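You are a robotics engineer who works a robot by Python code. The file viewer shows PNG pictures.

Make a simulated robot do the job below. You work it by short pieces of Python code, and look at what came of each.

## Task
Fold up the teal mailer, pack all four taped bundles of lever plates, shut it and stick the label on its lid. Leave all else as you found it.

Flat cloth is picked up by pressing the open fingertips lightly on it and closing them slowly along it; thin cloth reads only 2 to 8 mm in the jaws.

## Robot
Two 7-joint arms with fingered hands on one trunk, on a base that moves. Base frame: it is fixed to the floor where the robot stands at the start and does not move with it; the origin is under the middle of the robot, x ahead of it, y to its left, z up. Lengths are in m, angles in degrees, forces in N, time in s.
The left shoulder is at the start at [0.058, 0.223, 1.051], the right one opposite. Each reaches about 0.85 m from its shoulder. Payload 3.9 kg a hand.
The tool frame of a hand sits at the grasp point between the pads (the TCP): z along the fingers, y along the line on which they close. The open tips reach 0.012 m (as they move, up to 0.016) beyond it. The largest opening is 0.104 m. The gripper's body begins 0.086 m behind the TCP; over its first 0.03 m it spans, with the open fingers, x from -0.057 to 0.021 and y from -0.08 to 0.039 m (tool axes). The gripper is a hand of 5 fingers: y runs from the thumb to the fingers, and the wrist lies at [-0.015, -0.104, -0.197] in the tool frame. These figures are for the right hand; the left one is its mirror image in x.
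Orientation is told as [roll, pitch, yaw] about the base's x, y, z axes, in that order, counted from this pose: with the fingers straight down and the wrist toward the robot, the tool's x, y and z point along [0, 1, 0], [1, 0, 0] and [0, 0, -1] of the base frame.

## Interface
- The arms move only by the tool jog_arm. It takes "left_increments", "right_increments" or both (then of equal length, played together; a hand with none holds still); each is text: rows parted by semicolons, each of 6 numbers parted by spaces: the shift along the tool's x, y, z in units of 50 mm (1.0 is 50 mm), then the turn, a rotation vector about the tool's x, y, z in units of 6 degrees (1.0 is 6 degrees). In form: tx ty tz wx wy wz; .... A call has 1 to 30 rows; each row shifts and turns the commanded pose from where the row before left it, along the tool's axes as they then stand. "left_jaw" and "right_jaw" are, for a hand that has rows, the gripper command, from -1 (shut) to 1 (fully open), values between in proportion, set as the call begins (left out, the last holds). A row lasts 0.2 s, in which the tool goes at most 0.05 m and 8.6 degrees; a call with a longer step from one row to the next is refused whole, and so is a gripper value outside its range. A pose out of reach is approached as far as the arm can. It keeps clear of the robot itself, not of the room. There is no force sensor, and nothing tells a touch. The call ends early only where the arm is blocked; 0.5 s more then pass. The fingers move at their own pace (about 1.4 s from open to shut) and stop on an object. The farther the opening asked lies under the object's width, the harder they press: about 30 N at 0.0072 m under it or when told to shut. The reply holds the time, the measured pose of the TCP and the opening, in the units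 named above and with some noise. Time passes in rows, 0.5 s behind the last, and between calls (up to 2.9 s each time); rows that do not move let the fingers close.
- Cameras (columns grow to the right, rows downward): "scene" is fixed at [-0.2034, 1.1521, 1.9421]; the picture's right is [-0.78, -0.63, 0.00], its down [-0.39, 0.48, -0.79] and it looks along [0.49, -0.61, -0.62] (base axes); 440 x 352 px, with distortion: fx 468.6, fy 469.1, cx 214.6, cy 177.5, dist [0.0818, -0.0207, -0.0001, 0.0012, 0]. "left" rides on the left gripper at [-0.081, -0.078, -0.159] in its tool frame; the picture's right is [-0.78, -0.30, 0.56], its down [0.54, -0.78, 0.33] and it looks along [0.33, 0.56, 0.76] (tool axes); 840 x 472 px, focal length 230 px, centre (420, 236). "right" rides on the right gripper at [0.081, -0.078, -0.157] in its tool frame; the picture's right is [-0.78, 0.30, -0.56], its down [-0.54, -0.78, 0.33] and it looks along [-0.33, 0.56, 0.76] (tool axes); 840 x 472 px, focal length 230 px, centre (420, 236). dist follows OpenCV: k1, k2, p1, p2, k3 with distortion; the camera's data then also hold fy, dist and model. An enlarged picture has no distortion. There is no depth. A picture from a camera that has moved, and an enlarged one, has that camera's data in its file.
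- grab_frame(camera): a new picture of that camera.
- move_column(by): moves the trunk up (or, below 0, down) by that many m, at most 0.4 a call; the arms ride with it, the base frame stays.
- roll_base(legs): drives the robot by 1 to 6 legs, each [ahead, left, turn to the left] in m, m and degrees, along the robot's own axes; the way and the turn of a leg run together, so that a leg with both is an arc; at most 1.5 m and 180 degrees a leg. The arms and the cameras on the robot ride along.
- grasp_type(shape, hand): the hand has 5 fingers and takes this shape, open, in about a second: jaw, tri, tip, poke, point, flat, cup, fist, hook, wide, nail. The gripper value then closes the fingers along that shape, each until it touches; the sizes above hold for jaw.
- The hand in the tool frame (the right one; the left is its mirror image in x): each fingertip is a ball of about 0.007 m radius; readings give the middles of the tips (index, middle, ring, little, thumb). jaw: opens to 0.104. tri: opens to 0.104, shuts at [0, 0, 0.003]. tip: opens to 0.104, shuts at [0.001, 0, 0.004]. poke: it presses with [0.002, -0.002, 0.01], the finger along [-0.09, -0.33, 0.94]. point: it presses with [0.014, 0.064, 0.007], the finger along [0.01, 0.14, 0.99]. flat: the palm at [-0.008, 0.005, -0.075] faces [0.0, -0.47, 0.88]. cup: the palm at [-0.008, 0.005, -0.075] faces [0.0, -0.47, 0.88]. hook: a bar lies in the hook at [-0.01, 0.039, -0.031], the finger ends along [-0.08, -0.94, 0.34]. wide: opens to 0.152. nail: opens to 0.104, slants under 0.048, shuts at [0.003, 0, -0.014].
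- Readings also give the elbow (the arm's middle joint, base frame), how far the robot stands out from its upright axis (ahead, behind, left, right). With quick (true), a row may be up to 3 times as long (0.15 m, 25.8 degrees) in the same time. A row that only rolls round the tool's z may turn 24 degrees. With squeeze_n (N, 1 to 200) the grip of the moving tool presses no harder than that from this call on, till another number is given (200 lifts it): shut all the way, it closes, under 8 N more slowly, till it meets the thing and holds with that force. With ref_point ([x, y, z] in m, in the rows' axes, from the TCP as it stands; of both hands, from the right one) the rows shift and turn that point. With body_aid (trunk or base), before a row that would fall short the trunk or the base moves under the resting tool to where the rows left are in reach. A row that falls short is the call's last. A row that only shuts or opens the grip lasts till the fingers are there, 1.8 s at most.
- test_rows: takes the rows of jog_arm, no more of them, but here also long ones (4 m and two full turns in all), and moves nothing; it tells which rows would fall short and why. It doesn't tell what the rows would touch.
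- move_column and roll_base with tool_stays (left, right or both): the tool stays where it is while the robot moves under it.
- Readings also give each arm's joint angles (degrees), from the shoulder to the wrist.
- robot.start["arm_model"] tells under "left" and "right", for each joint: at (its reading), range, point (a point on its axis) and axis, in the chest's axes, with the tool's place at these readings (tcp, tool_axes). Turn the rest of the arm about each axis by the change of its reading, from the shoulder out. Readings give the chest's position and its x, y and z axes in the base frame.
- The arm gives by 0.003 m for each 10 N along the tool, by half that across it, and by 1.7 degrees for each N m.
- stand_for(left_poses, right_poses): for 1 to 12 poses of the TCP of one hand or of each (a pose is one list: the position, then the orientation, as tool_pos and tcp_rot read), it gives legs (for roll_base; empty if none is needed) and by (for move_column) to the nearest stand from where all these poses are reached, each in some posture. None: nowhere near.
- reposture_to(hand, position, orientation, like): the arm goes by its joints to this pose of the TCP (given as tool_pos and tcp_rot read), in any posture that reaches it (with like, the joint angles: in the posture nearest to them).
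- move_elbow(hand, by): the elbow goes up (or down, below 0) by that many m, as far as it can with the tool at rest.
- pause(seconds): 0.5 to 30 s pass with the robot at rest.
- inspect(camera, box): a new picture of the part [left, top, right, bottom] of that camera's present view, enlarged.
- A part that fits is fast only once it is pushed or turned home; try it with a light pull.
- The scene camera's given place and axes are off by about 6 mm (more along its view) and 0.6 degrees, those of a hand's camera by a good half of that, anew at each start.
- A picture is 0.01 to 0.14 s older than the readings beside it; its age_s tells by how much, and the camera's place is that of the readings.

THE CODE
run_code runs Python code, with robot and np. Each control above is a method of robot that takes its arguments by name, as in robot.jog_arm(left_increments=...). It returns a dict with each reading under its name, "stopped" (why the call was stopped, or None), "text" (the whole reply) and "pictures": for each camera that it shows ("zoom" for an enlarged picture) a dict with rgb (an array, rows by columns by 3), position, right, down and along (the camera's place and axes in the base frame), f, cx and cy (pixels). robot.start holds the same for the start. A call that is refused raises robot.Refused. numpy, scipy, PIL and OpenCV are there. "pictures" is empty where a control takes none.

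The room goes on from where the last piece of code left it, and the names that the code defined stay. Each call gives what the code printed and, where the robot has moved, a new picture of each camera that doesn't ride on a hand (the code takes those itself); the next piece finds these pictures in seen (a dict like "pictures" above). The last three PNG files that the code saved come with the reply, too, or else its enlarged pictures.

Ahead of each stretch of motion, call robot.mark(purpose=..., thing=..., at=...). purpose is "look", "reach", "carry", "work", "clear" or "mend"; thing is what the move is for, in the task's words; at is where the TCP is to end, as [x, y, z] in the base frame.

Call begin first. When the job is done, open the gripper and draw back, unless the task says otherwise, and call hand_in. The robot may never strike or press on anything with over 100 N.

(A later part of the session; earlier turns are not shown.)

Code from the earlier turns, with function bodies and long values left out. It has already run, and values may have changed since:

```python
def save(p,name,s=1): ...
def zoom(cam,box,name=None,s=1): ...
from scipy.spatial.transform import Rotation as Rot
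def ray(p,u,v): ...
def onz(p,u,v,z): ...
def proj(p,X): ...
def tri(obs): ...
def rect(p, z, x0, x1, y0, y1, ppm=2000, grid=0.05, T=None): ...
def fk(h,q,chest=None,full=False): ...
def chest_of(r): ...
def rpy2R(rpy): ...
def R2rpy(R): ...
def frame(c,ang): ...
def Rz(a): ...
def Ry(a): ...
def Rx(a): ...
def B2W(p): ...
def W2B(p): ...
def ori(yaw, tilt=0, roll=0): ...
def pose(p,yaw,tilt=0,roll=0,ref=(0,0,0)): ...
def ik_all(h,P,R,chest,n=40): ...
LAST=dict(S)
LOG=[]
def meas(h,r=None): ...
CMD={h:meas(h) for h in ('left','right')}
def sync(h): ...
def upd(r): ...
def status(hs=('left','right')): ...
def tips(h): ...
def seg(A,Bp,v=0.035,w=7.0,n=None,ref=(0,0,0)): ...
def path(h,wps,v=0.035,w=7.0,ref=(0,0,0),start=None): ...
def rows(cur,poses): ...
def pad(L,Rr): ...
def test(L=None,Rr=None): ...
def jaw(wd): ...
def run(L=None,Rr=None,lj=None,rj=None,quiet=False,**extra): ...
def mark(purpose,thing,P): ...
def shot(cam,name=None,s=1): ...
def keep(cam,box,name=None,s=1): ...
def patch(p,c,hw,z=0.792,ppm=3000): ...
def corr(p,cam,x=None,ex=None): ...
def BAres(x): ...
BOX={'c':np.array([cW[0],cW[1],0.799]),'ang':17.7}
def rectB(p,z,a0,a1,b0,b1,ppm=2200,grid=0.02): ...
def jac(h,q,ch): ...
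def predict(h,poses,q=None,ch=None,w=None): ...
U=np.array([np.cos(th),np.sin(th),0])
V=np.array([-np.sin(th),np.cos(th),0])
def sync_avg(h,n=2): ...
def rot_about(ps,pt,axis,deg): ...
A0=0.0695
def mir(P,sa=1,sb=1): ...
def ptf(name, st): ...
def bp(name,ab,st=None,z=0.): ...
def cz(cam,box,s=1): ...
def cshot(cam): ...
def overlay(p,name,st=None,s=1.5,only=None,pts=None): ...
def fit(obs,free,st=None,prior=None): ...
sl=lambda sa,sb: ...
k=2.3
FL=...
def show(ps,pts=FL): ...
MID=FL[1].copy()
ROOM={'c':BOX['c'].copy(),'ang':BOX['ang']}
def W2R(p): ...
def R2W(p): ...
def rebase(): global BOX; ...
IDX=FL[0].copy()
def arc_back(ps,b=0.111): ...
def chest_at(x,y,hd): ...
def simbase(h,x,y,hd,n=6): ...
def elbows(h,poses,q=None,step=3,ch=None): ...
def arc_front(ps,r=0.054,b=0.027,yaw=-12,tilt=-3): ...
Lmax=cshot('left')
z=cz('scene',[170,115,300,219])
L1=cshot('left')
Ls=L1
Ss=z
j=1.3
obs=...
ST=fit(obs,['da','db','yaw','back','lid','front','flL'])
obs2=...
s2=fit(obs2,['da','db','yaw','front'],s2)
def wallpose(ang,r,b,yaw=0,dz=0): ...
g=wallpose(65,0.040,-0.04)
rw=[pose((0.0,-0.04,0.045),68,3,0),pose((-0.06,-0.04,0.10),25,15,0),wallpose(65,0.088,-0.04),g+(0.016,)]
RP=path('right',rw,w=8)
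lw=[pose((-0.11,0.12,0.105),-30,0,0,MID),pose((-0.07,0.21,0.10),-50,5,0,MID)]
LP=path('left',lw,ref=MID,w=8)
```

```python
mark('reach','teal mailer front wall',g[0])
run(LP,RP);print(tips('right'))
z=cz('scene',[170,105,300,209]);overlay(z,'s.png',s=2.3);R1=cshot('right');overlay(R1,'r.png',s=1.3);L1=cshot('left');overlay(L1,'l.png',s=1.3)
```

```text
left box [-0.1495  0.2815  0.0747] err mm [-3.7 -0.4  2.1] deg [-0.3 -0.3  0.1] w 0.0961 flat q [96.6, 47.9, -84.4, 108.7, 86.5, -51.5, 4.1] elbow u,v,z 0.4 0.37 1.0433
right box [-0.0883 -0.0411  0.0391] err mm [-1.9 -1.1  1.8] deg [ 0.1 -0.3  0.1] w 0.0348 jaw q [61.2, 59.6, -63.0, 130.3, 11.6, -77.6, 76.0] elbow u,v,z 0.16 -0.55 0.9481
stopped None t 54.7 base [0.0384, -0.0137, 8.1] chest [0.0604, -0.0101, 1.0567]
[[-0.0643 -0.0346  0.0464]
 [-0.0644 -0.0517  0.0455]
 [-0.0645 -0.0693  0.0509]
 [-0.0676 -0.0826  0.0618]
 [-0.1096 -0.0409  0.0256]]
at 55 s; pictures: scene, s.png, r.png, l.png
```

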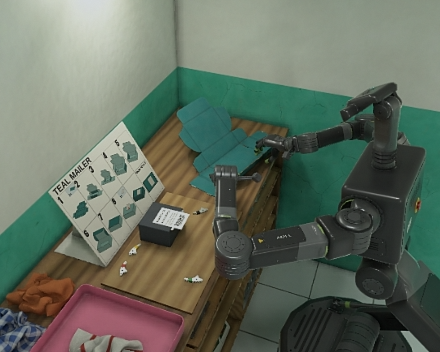

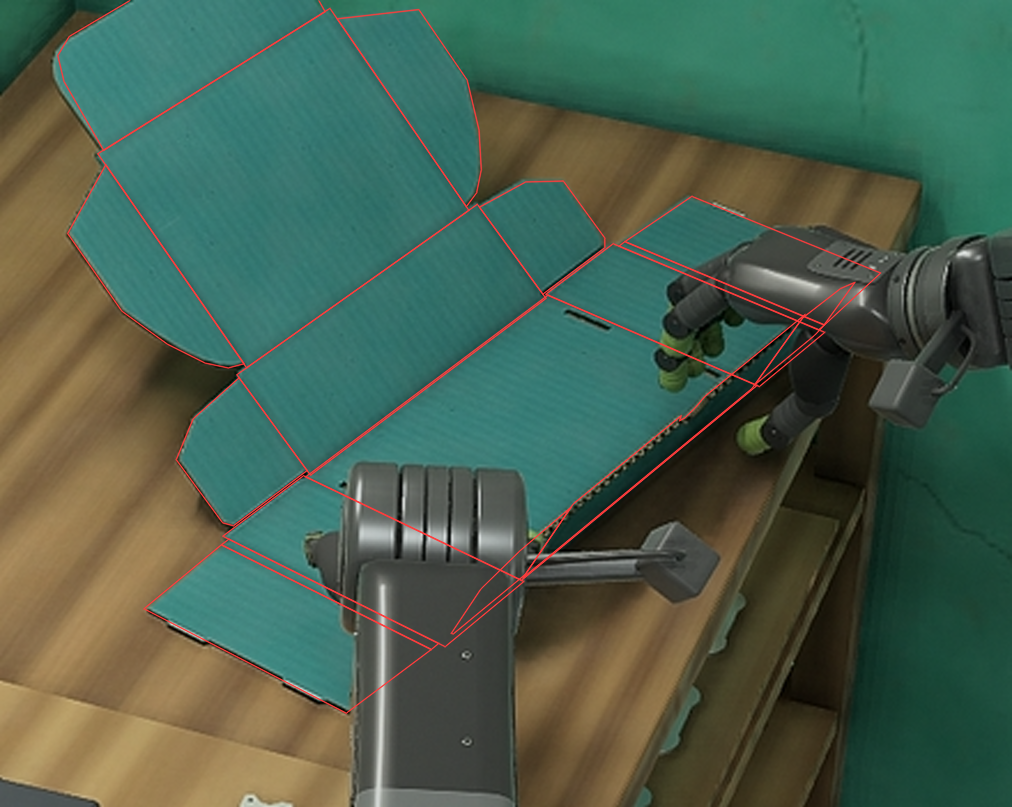

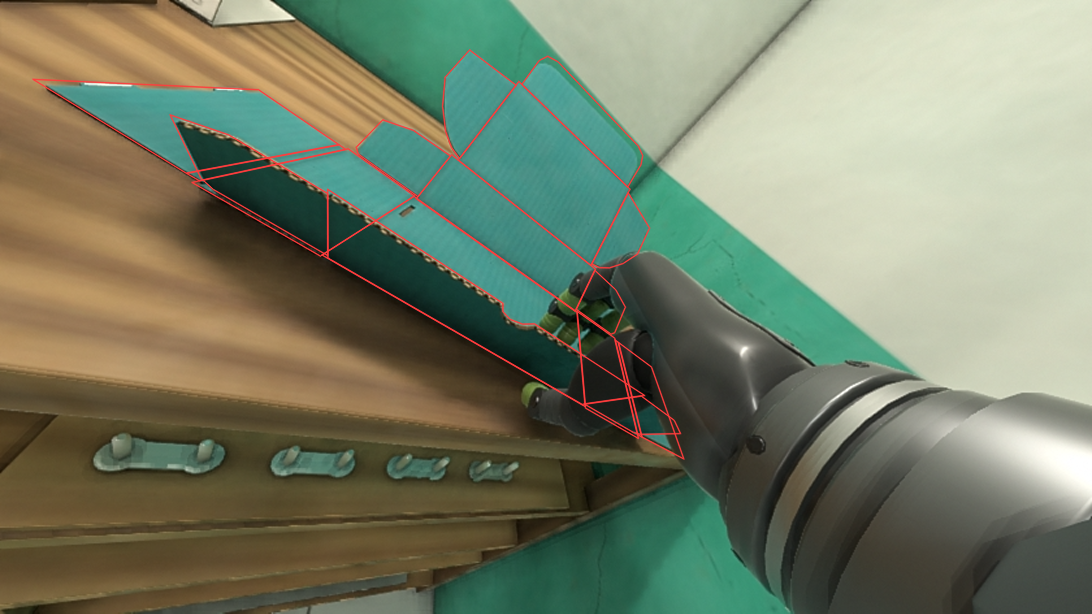

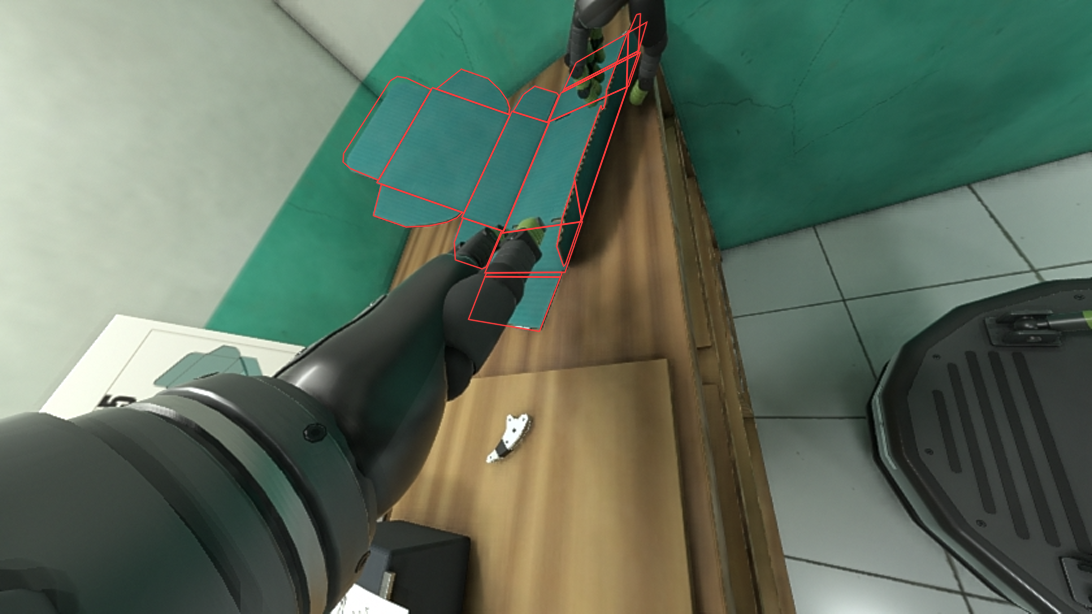

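```python
mark('reach','teal mailer front wall',g[0])
run(None,[CMD['right']],rj=-1,squeeze_n=20);print(tips('right'))
def moved(ps,old,new):
    Rm=Rz(new['ang']-old['ang']);return (new['c']+Rm@(ps[0]-old['c']),Rm@ps[1])
NEW={'c':R2W([-0.055,-0.012,0]),'ang':ROOM['ang']}
t=moved(CMD['right'],BOX,NEW)
RP=seg(CMD['right'],t,n=7);elbows('right',RP)
if test(None,RP):
    mark('carry','teal mailer',t[0]);run(None,RP);BOX=NEW
z=cz('scene',[170,105,300,209]);overlay(z,'s.png',s=2.3);R1=cshot('right');overlay(R1,'r.png',s=1.3);L1=cshot('left');overlay(L1,'l.png',s=1.3)
```

```text
right box [-0.0882 -0.0415  0.0395] err mm [-1.8 -1.5  2.2] deg [-0.  -0.4 -0. ] w 0.0002 jaw q [61.3, 59.6, -63.0, 130.3, 11.6, -77.6, 75.9] elbow u,v,z 0.16 -0.55 0.9481
stopped None t 56.9 base [0.0384, -0.0137, 8.1] chest [0.0604, -0.0102, 1.0567]
[[-0.0847 -0.0298  0.0371]
 [-0.0842 -0.0512  0.0375]
 [-0.0867 -0.0685  0.0405]
 [-0.092  -0.0844  0.0512]
 [-0.096  -0.0393  0.0332]]
r 0 [ 61.  62. -63. 130.  13. -73.  75.] elbow uvz 0.14 -0.55 0.95 wrist 0.34 -0.32 0.97
r 3 [ 60.  69. -63. 131.  16. -61.  72.] elbow uvz 0.11 -0.57 0.97 wrist 0.33 -0.35 0.97
r 6 [ 59.  76. -63. 130.  21. -48.  67.] elbow uvz 0.08 -0.58 1.0 wrist 0.32 -0.38 0.97
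TEST: every row is in reach
right box [-0.1052 -0.0671  0.0394] err mm [-0.2 -0.7  2.1] deg [ 0.1 -0.5  0.2] w 0.0002 jaw q [58.4, 75.9, -62.2, 130.8, 19.8, -47.8, 67.3] elbow u,v,z 0.08 -0.58 0.9968
stopped None t 58.8 base [0.0384, -0.0137, 8.0] chest [0.0601, -0.0106, 1.0567]
at 59 s; pictures: scene, s.png, r.png, l.png
```

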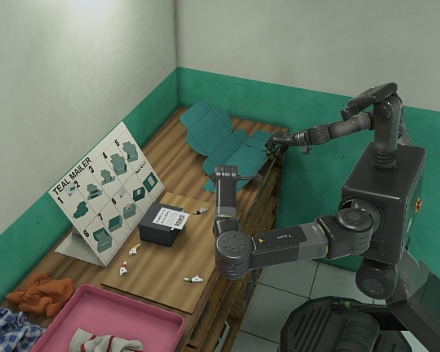

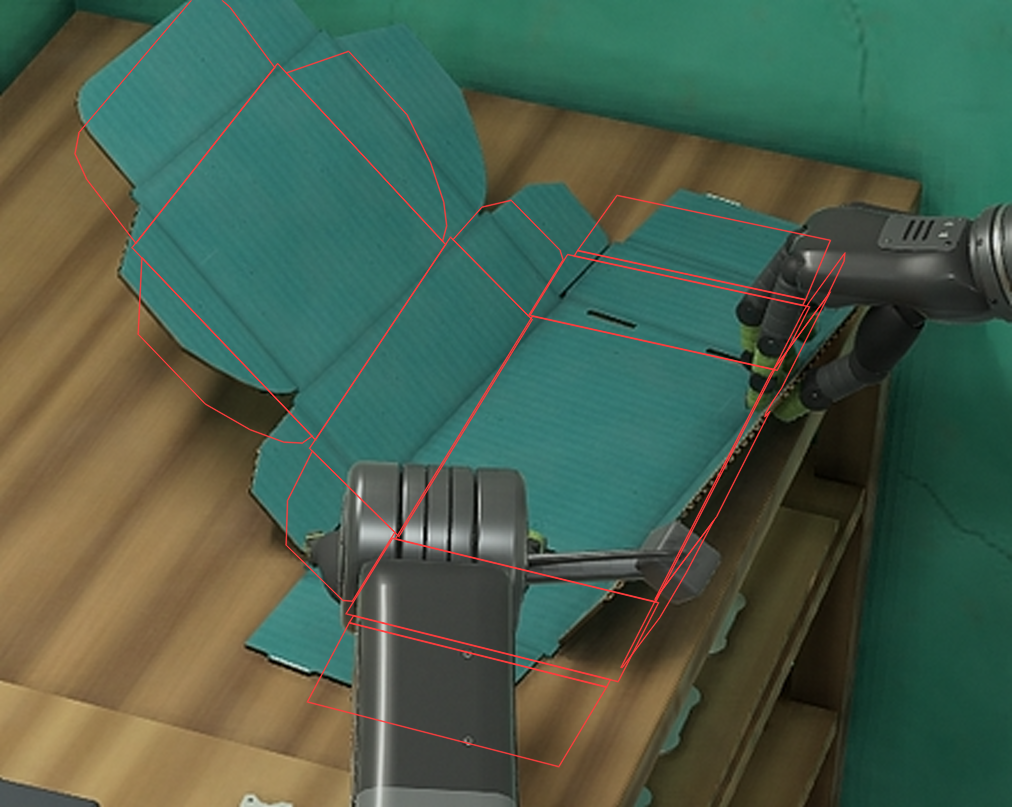

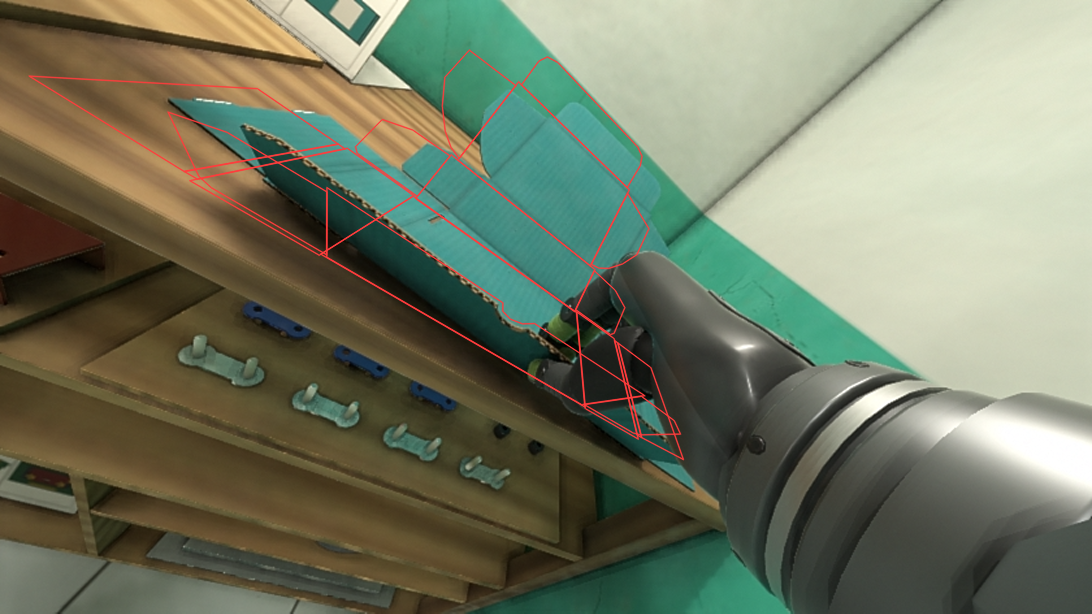

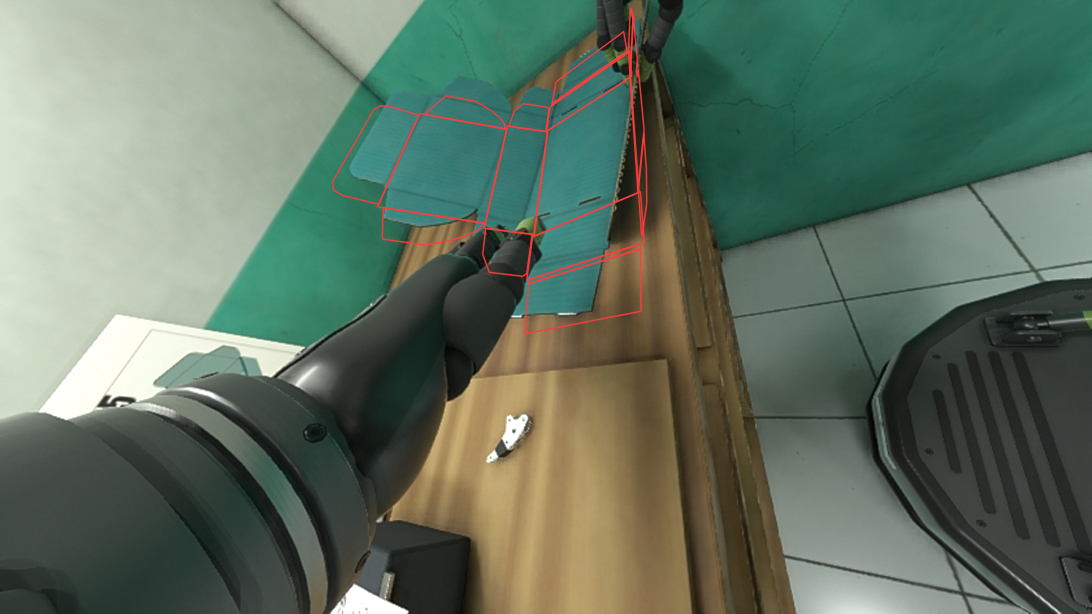

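```python
print(LAST['right_fingertips'])
mark('mend','teal mailer',CMD['right'][0])
r=robot.move_elbow(hand='right',by=-0.13);upd(r);status();print(LAST['right_fingertips'],LAST['stands out'])
z=cz('scene',[170,105,300,209]);save(z,'s.png',2.3);R1=cshot('right');L1=cshot('left');save(R1,'r.png',1.3);save(cz('left',[260,0,560,270]),'l.png',1.3)
```

```text
[[0.007, 0.0039, 0.0042], [-0.0105, 0.002, 0.003], [-0.027, 0.0008, 0.0001], [-0.0429, 0.0016, -0.0122], [0.001, -0.009, 0.0017]]
left box [-0.0275  0.3058  0.0747] err mm [-3.8  0.7  2.1] deg [-0.4 -0.2  0.1] w 0.0961 flat q [96.9, 47.9, -84.2, 108.7, 86.6, -51.7, 4.1] elbow u,v,z 0.4 0.37 1.0406
right box [-0.0872 -0.0404  0.0381] err mm [-0.8 -0.4  0.8] deg [-0.2 -0.4  0. ] w 0.0002 jaw q [21.7, 55.4, -13.7, 131.0, 28.4, -59.4, 37.1] elbow u,v,z 0.07 -0.53 0.8667
stopped None t 60.7 base [0.0384, -0.0137, 8.1] chest [0.0599, -0.0103, 1.0552]
[[0.0073, 0.0043, 0.0039], [-0.0119, 0.0034, 0.0033], [-0.0265, 0.0008, -0.0018], [-0.0429, 0.0016, -0.0122], [0.0006, -0.0089, 0.0019]] [0.606, 0.424, 0.52, 0.571]
at 61 s; pictures: scene, s.png, r.png, l.png
```

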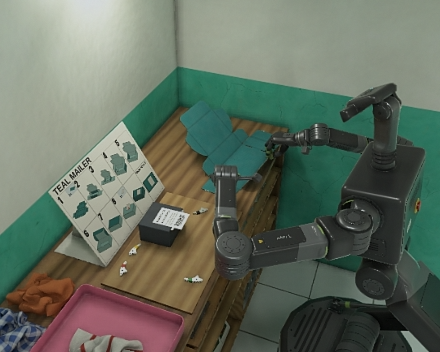

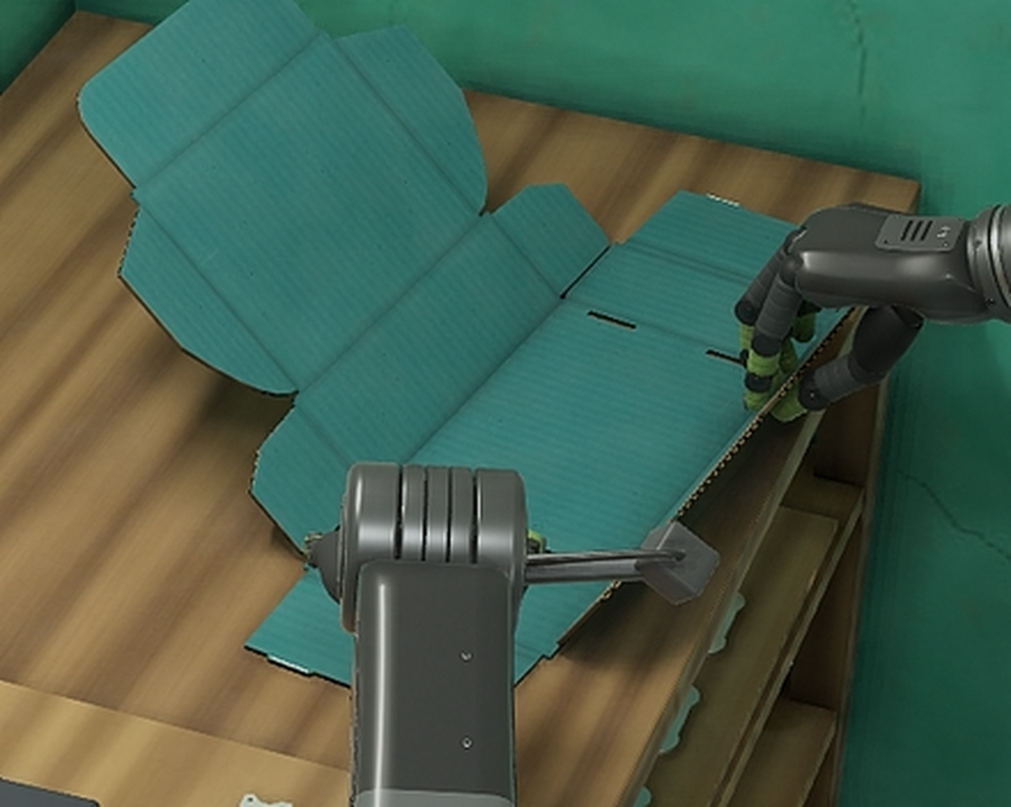

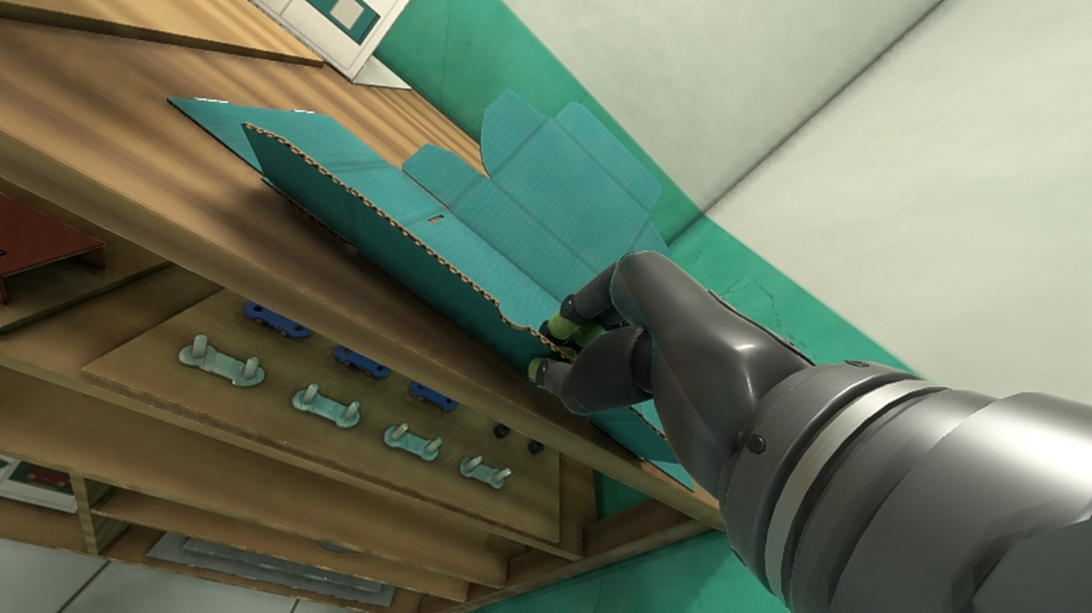

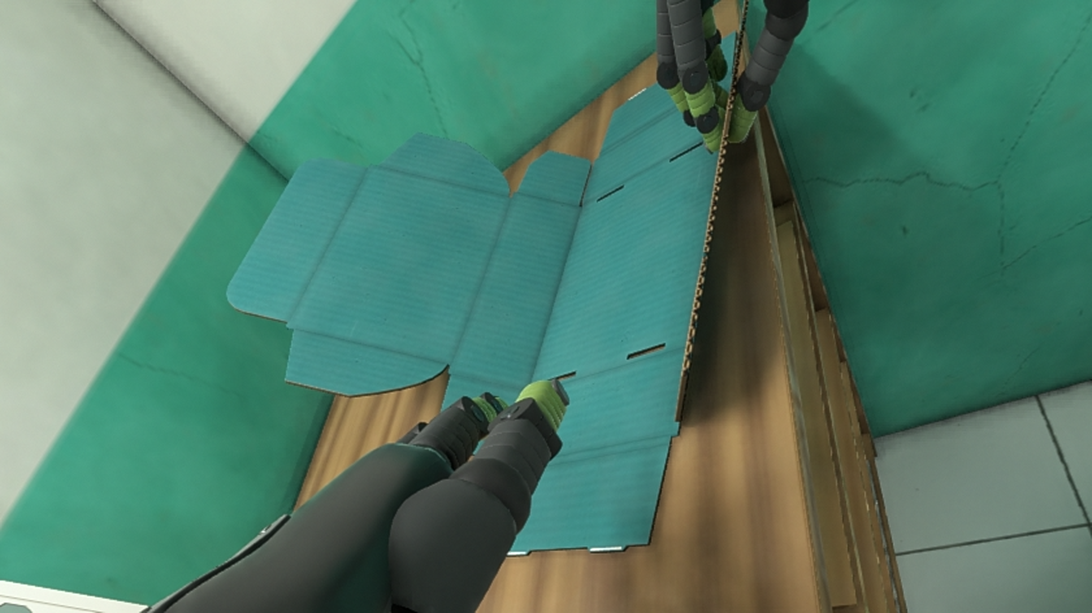

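```python
Ss=z;Rs=R1;Ls=cz('left',[260,0,560,270])
obs=[(Ss,'base',sl(1,-1),(611/k,319/k)),(Ss,'inL',(0.064,0.2445),(245/k,645/k)),(Ss,'inR',(0.064,-0.2445),(680/k,190/k)),(Ss,'lid',(0.27,0.0975),(132/k,193/k)),(Ss,'lid',(0.137,0.0975),(298/k,391/k)),(Ss,'flL',(0.243,0.1535),(119/k,273/k)),(Ss,'ebL',(0.117,0.1705),(251/k,490/k)),(Ss,'lid',(0.137,-0.0975),(483/k,212/k)),(Ss,'flR',(0.243,-0.1535),(404/k,26/k)),
(Ls,'base',sl(-1,1),(646/j,351/j)),(Ls,'base',sl(1,-1),(611/j,193/j)),(Ls,'base',sl(-1,-1),(686/j,152/j)),(Ls,'inL',(-0.064,0.2445),(650/j,544/j)),(Ls,'flL',(0.243,0.1535),(285/j,380/j)),(Ls,'lid',(0.27,0.0975),(286/j,323/j)),(Ls,'efL',(-0.117,0.1705),(684/j,372/j)),
(Rs,'inL',(-0.064,0.2445),(166/j,98/j)),(Rs,'efL',(-0.117,0.1705),(244/j,123/j)),(Rs,'flL',(0.243,0.1535),(507/j,89/j)),(Rs,'ebL',(0.117,0.1705),(427/j,143/j)),(Rs,'front',(-0.125,0),(512/j,324/j))]
ST=fit(obs,['da','db','dz','yaw','roll','back','lid','front','flL'])
overlay(Ls,'l.png',s=1.3)
```

```text
{'da': 0.0077, 'db': -0.0177, 'dz': -0.002, 'yaw': -9.0, 'roll': 0.1, 'back': 41.4, 'lid': -0.1, 'front': 59.2, 'flL': 10.4} res mm [0.1 0.7 1.7 0.7 1.5 0.6 0.4 2.4 2.  0.8 1.2 0.7 0.9 1.7 1.9 1.2 1.3 0.6 2.2 0.8 1.3]
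at 61 s; pictures: l.png
```

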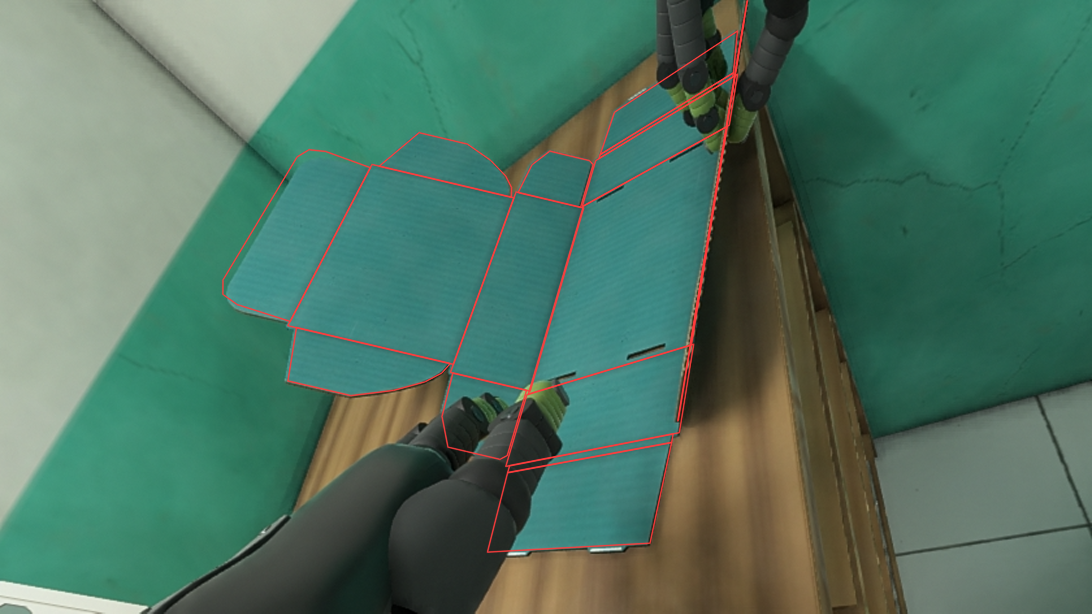

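```python
ST.update(dz=0.,roll=0.,tuck=0.);rebase()
def sync_avg(h,n=3):
    Ps=[meas(h,r) for r in LOG[-n:]]
    CMD[h]=(np.mean([p for p,_ in Ps],0),Rot.from_matrix([r for _,r in Ps]).mean().as_matrix())
sync_avg('left',3)
def arc_back(ps,b=0.114,r=0.135,yaw=-78): return pose((A0+r*np.cos(np.radians(ps)),b,r*np.sin(np.radians(ps))),yaw,14,4,IDX)
ap=[pose((0.10,0.20,0.085),-68,10,3,IDX),arc_back(28,0.175,yaw=-70),arc_back(30,0.116,yaw=-72)+(0.022,)]
LP1=path('left',ap,ref=IDX)
LP2=[arc_back(p_,yaw=-72-8*min(1,(p_-30)/40)) for p_ in (38,48,58,68,78,88,97,105,112,118,122,124,124,124,124)]
elbows('left',LP1+LP2)
for ps in ap: print(W2R(FL@ps[1].T+ps[0]).round(3).tolist())
if test(LP1+LP2):
    mark('reach','teal mailer back wall',LP1[-1][0]);run(LP1,quiet=True)
    mark('work','teal mailer back wall',LP2[-1][0]);run(LP2);print(tips('left'))
z=cz('scene',[170,90,320,210]);save(z,'s.png',2.3);R1=cshot('right');L1=cshot('left');save(R1,'r.png',1.3);save(L1,'l.png',1.3)
```

```text
box in room [-0.0473 -0.0297  0.    ] -9.0
l 0 [ 96.  44. -84. 101.  90. -51.  -4.] elbow uvz 0.41 0.36 1.03 wrist 0.55 0.09 1.05
l 3 [ 92.  30. -80.  71. 102. -52. -33.] elbow uvz 0.44 0.29 1.01 wrist 0.65 0.07 1.03
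l 6 [ 94.  -1. -69.   7. 115. -63. -75.] elbow uvz 0.45 0.11 1.02 wrist 0.74 0.04 1.0
l 9 [-603. -267.  948.  858. 1272. -437. 2785.] elbow uvz 0.19 0.51 1.04 wrist 0.35 0.27 0.95
l 12 [  16.  697. -869.  578.  581.  949. 2483.] elbow uvz 0.12 0.05 0.75 wrist 0.27 0.2 0.96
l 15 [  92.  714. -924.  702.  609. 1005. 2450.] elbow uvz 0.44 0.11 0.99 wrist 0.71 -0.01 1.05
l 18 [  78.  720. -926.  670.  606. 1000. 2467.] elbow uvz 0.42 0.15 0.91 wrist 0.65 -0.0 1.05
l 21 [  71.  722. -927.  658.  605.  999. 2472.] elbow uvz 0.41 0.16 0.88 wrist 0.61 0.0 1.03
l 24 [  70.  722. -927.  657.  605.  999. 2473.] elbow uvz 0.4 0.16 0.87 wrist 0.61 0.0 1.03
l 25 [  70.  722. -927.  657.  605.  999. 2473.] elbow uvz 0.4 0.16 0.87 wrist 0.61 0.0 1.03
[[0.083, 0.152, 0.085], [0.107, 0.148, 0.081], [0.125, 0.161, 0.087], [0.141, 0.191, 0.092], [0.041, 0.187, 0.097], [0.119, 0.247, 0.119], [-0.036, 0.324, 0.183], [0.048, 0.378, 0.22]]
[[0.166, 0.114, 0.063], [0.191, 0.108, 0.06], [0.209, 0.121, 0.067], [0.226, 0.151, 0.07], [0.125, 0.151, 0.072], [0.204, 0.209, 0.092], [0.05, 0.295, 0.146], [0.135, 0.349, 0.183]]
[[0.155, 0.056, 0.067], [0.179, 0.049, 0.064], [0.198, 0.062, 0.071], [0.216, 0.091, 0.074], [0.115, 0.094, 0.076], [0.196, 0.15, 0.096], [0.045, 0.241, 0.15], [0.131, 0.292, 0.187]]
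TEST: left hand would fall short: row 7, 8, 9, 10, 11 (row 7: the arm is stretched; short by 0.003 m and 0.0 degrees; another posture of the arm reaches the last pose; with body_aid the robot looks for a place from which the rows are in reach)
at 61 s; pictures: scene, s.png, r.png, l.png
```

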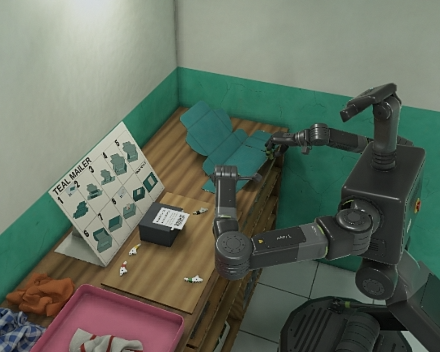

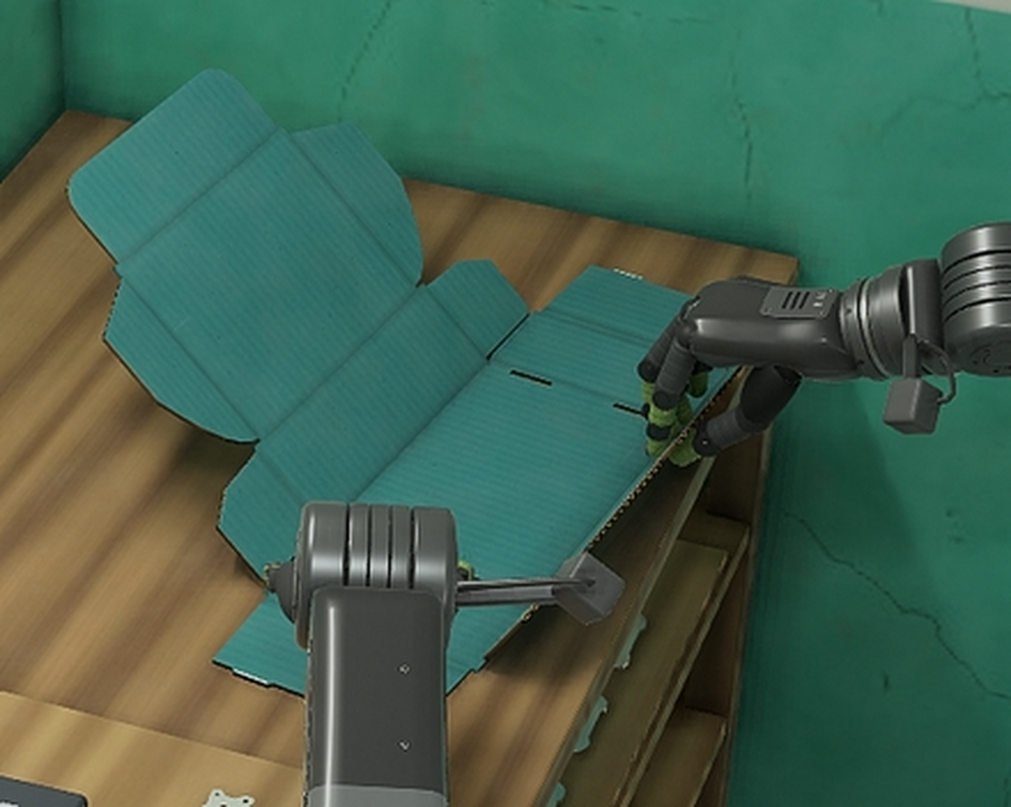

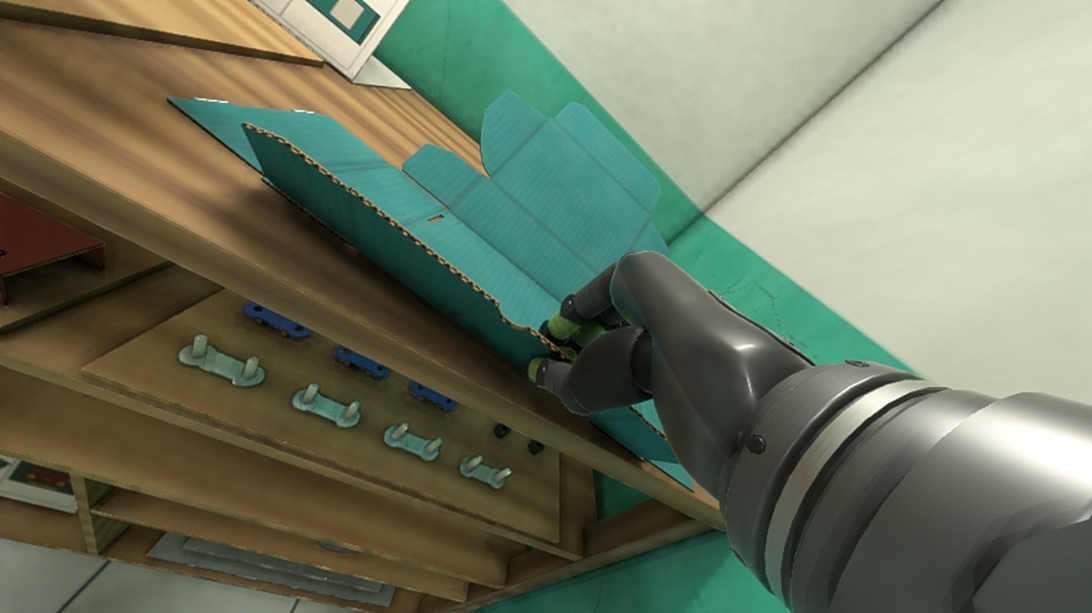

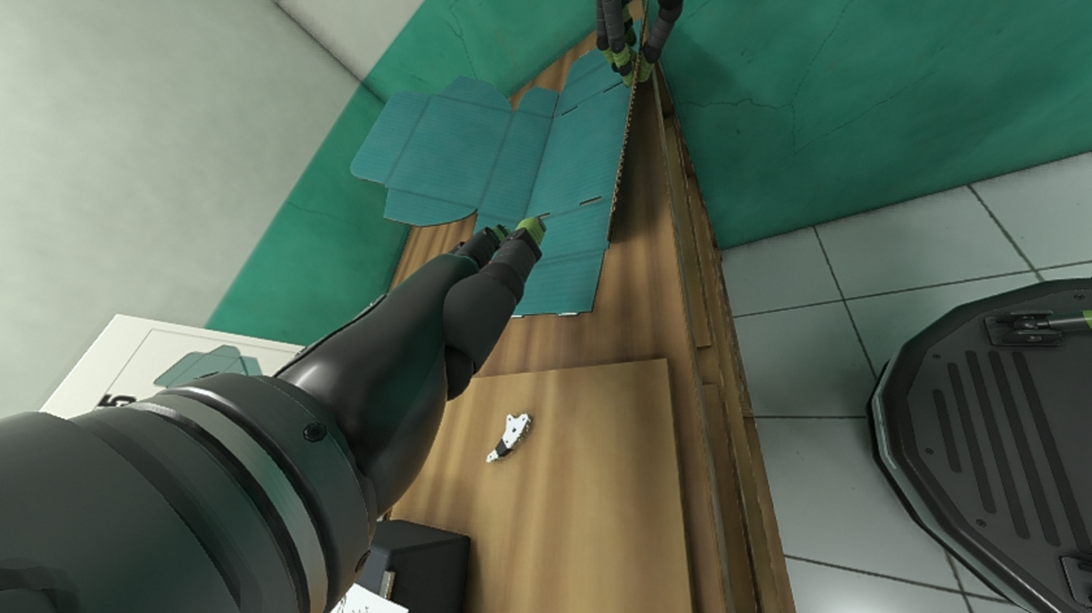

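```python
tcp=W2B(CMD['right'][0]);t=rot_about(CMD['right'],tcp,(0,0,1),11);t=(t[0]+V*0.012+U*0.004,t[1])
RP=seg(CMD['right'],t,n=5);elbows('right',RP)
lt=(lambda p:p)(pose((0.06,0.235,0.085),-55,10,3,IDX));LP=seg(CMD['left'],lt,n=5,ref=IDX);elbows('left',LP)
if test(LP,RP):
    mark('carry','teal mailer',t[0]);run(LP,RP)
z=cz('scene',[170,105,300,209]);save(z,'s.png',2.3);R1=cshot('right');save(R1,'r.png',1.3);L1=cz('left',[260,0,600,290]);save(L1,'l.png',1.3)
```

```text
r 0 [ 22.  57. -14. 129.  32. -57.  35.] elbow uvz 0.07 -0.53 0.87 wrist 0.32 -0.39 0.97
r 3 [ 23.  60. -15. 127.  40. -51.  29.] elbow uvz 0.07 -0.54 0.89 wrist 0.32 -0.4 0.97
r 4 [ 24.  61. -16. 126.  43. -49.  26.] elbow uvz 0.07 -0.54 0.89 wrist 0.33 -0.41 0.97
l 0 [ 96.  46. -84. 105.  86. -50.   2.] elbow uvz 0.4 0.37 1.04 wrist 0.53 0.09 1.05
l 3 [ 93.  41. -84.  92.  87. -46.  -5.] elbow uvz 0.42 0.34 1.02 wrist 0.58 0.09 1.03
l 4 [ 92.  39. -84.  88.  87. -44.  -8.] elbow uvz 0.42 0.33 1.02 wrist 0.6 0.09 1.02
TEST: every row is in reach
left box [0.022  0.3165 0.0426] err mm [ 4.4  0.  -1.4] deg [ 0.5  0.6 -0.2] w 0.0961 flat q [92.1, 39.2, -83.5, 87.1, 88.2, -45.0, -9.6] elbow u,v,z 0.42 0.33 1.0169
right box [-0.0873 -0.024   0.0391] err mm [0.2 0.2 1.8] deg [ 0.2 -0.5  0. ] w 0.0002 jaw q [23.7, 60.7, -15.8, 127.1, 41.9, -48.7, 27.0] elbow u,v,z 0.07 -0.54 0.893
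stopped None t 62.1 base [0.0384, -0.0137, 8.1] chest [0.0608, -0.0116, 1.0565]
at 62 s; pictures: scene, s.png, r.png, l.png
```

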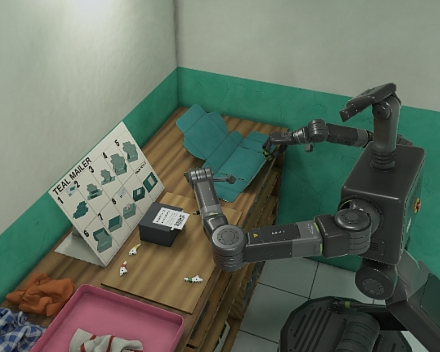

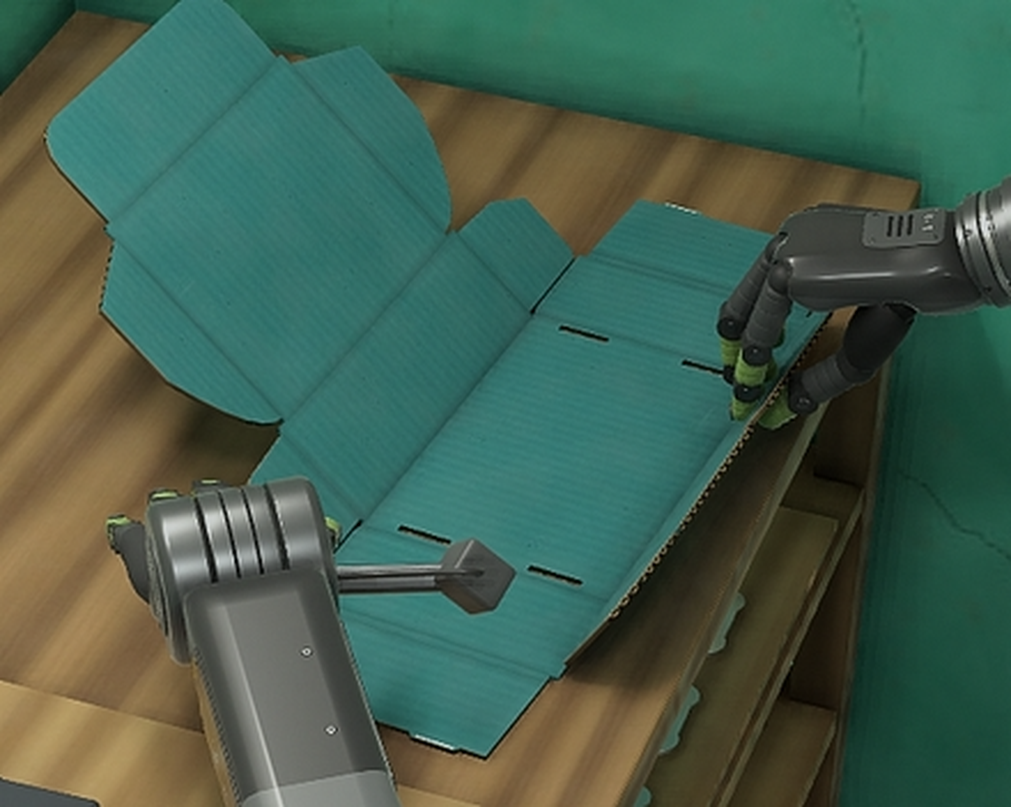

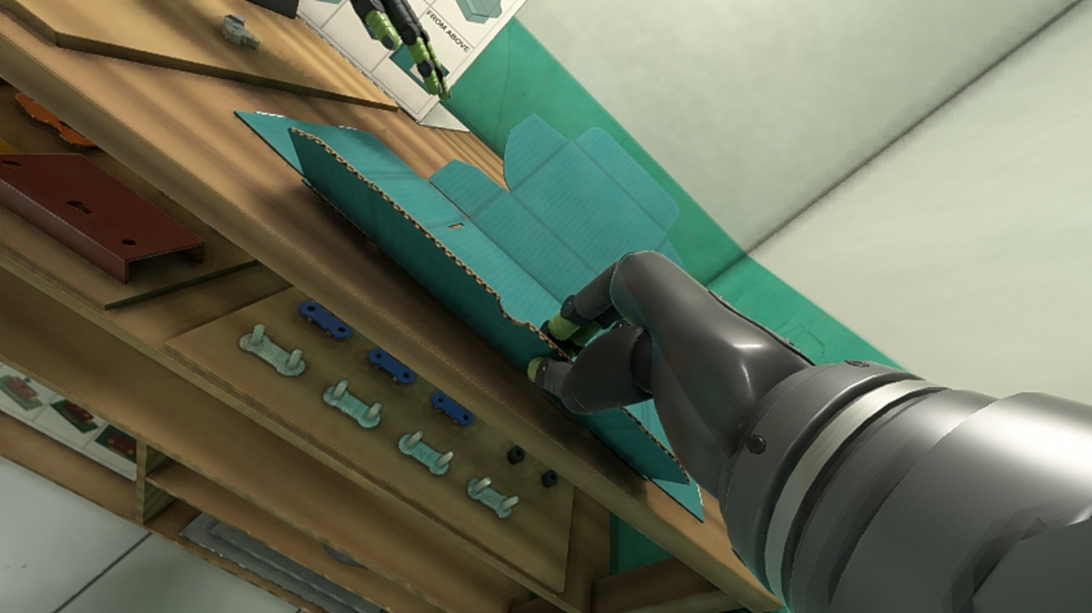

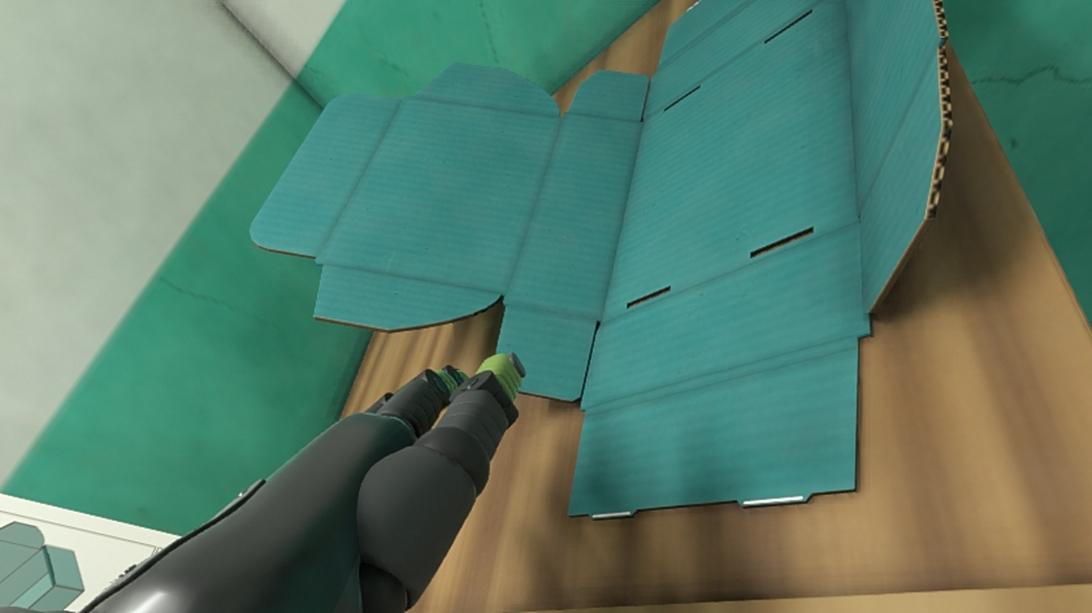

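```python
Ss=z;Rs=R1;Ls=L1
obs=[(Ss,'base',sl(1,-1),(583/k,334/k)),(Ss,'base',sl(1,1),(424/k,535/k)),(Ss,'base',sl(-1,1),(555/k,575/k)),(Ss,'inL',(-0.064,0.2445),(487/k,755/k)),(Ss,'inR',(0.064,-0.2445),(640/k,199/k)),(Ss,'lid',(0.27,0.0975),(105/k,227/k)),(Ss,'lid',(0.137,0.0975),(283/k,421/k)),(Ss,'flL',(0.243,0.1535),(100/k,310/k)),(Ss,'lid',(0.137,-0.0975),(449/k,232/k)),
(Ls,'base',sl(-1,1),(782/j,243/j)),(Ls,'base',sl(1,1),(648/j,297/j)),(Ls,'base',sl(1,-1),(682/j,98/j)),(Ls,'inL',(-0.064,0.2445),(856/j,490/j)),(Ls,'inL',(0.064,0.2445),(568/j,515/j)),(Ls,'flL',(0.243,0.1535),(314/j,316/j)),(Ls,'efL',(-0.117,0.1705),(929/j,217/j)),
(Rs,'inL',(-0.064,0.2445),(233/j,111/j)),(Rs,'efL',(-0.117,0.1705),(290/j,128/j)),(Rs,'flL',(0.243,0.1535),(532/j,113/j)),(Rs,'inR',(-0.064,-0.2445),(702/j,521/j))]
ST=fit(obs,['da','db','yaw','back','lid','front','flL']);rebase();sync('left')
def arc_back(ps,b=0.114,r=0.13,yaw=-78): return pose((A0+r*np.cos(np.radians(ps)),b,r*np.sin(np.radians(ps))),yaw,14,4,IDX)
ap=[arc_back(29,0.18,yaw=-60),arc_back(31,0.120,yaw=-60)+(0.022,)]
LP1=path('left',ap,ref=IDX)
LP2=[arc_back(p_,0.118-0.006*min(1,(p_-30)/50),yaw=-60-20*min(1,(p_-30)/50)) for p_ in (38,48,58,68,78,88,97,105,112,118,122,124,124,124,124)]
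elbows('left',LP1+LP2);test(LP1+LP2)
for ps in ap: show(ps)
```

```text
{'da': -0.0005, 'db': 0.0182, 'yaw': 3.7, 'back': 39.3, 'lid': 1.0, 'front': 60.3, 'flL': 11.5} res mm [1.8 1.6 1.7 0.9 2.6 0.4 2.2 0.6 2.4 0.5 1.  1.6 1.2 2.4 1.7 0.6 2.7 1.1 3.1 6.3]
box in room [-0.0449 -0.0117  0.    ] -5.3
l 0 [ 91.  35. -83.  78.  91. -44. -16.] elbow uvz 0.43 0.31 1.01 wrist 0.63 0.08 1.01
l 3 [ 88.  19. -76.  48. 102. -44. -41.] elbow uvz 0.45 0.22 0.99 wrist 0.7 0.05 0.98
l 6 [ 89.  11. -78.  43. 100. -43. -36.] elbow uvz 0.45 0.18 1.0 wrist 0.69 -0.01 0.99
l 9 [ 92.  13. -74.  46. 105. -53. -46.] elbow uvz 0.45 0.19 1.01 wrist 0.7 0.01 1.03
l 12 [ 92.  19. -73.  60. 107. -56. -46.] elbow uvz 0.45 0.22 1.01 wrist 0.67 0.01 1.05
l 15 [ 90.  27. -76.  78. 102. -50. -34.] elbow uvz 0.44 0.27 1.01 wrist 0.61 0.02 1.04
l 18 [ 89.  30. -78.  85.  99. -48. -29.] elbow uvz 0.44 0.28 1.0 wrist 0.59 0.02 1.03
l 21 [ 89.  30. -78.  85.  99. -48. -29.] elbow uvz 0.44 0.28 1.0 wrist 0.59 0.02 1.03
TEST: every row is in reach
[[0.183, 0.18, 0.063], [0.208, 0.183, 0.06], [0.221, 0.201, 0.066], [0.227, 0.235, 0.069], [0.132, 0.202, 0.071], [0.188, 0.282, 0.092], [0.014, 0.314, 0.145], [0.077, 0.392, 0.182]]
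[[0.181, 0.12, 0.067], [0.206, 0.123, 0.064], [0.219, 0.141, 0.07], [0.225, 0.175, 0.073], [0.13, 0.142, 0.075], [0.186, 0.222, 0.096], [0.012, 0.254, 0.149], [0.074, 0.332, 0.186]]
at 62 s; pictures: scene
```

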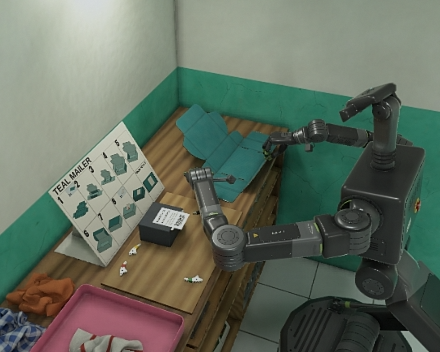

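```python
mark('reach','teal mailer back wall',LP1[-1][0]);run(LP1,quiet=True)
mark('work','teal mailer back wall',LP2[-1][0]);run(LP2);print(tips('left'));status(['right'])
z=cz('scene',[170,90,320,210]);save(z,'s.png',2.3);R1=cshot('right');L1=cshot('left');save(R1,'r.png',1.3);save(L1,'l.png',1.3)
```

```text
left box [-0.0076  0.1984  0.0594] err mm [-1.4 -2.5 -1.3] deg [-0.5 -0.5  0.4] w 0.0961 flat q [88.6, 30.3, -78.0, 86.3, 98.1, -46.4, -28.5] elbow u,v,z 0.44 0.29 0.9971
stopped None t 67.6 base [0.0384, -0.0137, 8.1] chest [0.0608, -0.0121, 1.0563]
[[-0.0061  0.1113  0.1059]
 [ 0.019   0.1044  0.1059]
 [ 0.037   0.117   0.1103]
 [ 0.0549  0.1468  0.1137]
 [-0.0431  0.1476  0.1164]]
right box [-0.09   -0.0376  0.0388] err mm [-0.5 -1.   1.5] deg [ 0.1 -0.4  0. ] w 0.0002 jaw q [23.6, 60.8, -15.8, 126.9, 42.3, -48.5, 26.8] elbow u,v,z 0.07 -0.54 0.8936
stopped None t 67.6 base [0.0384, -0.0137, 8.1] chest [0.0608, -0.0121, 1.0563]
at 68 s; pictures: scene, s.png, r.png, l.png
```

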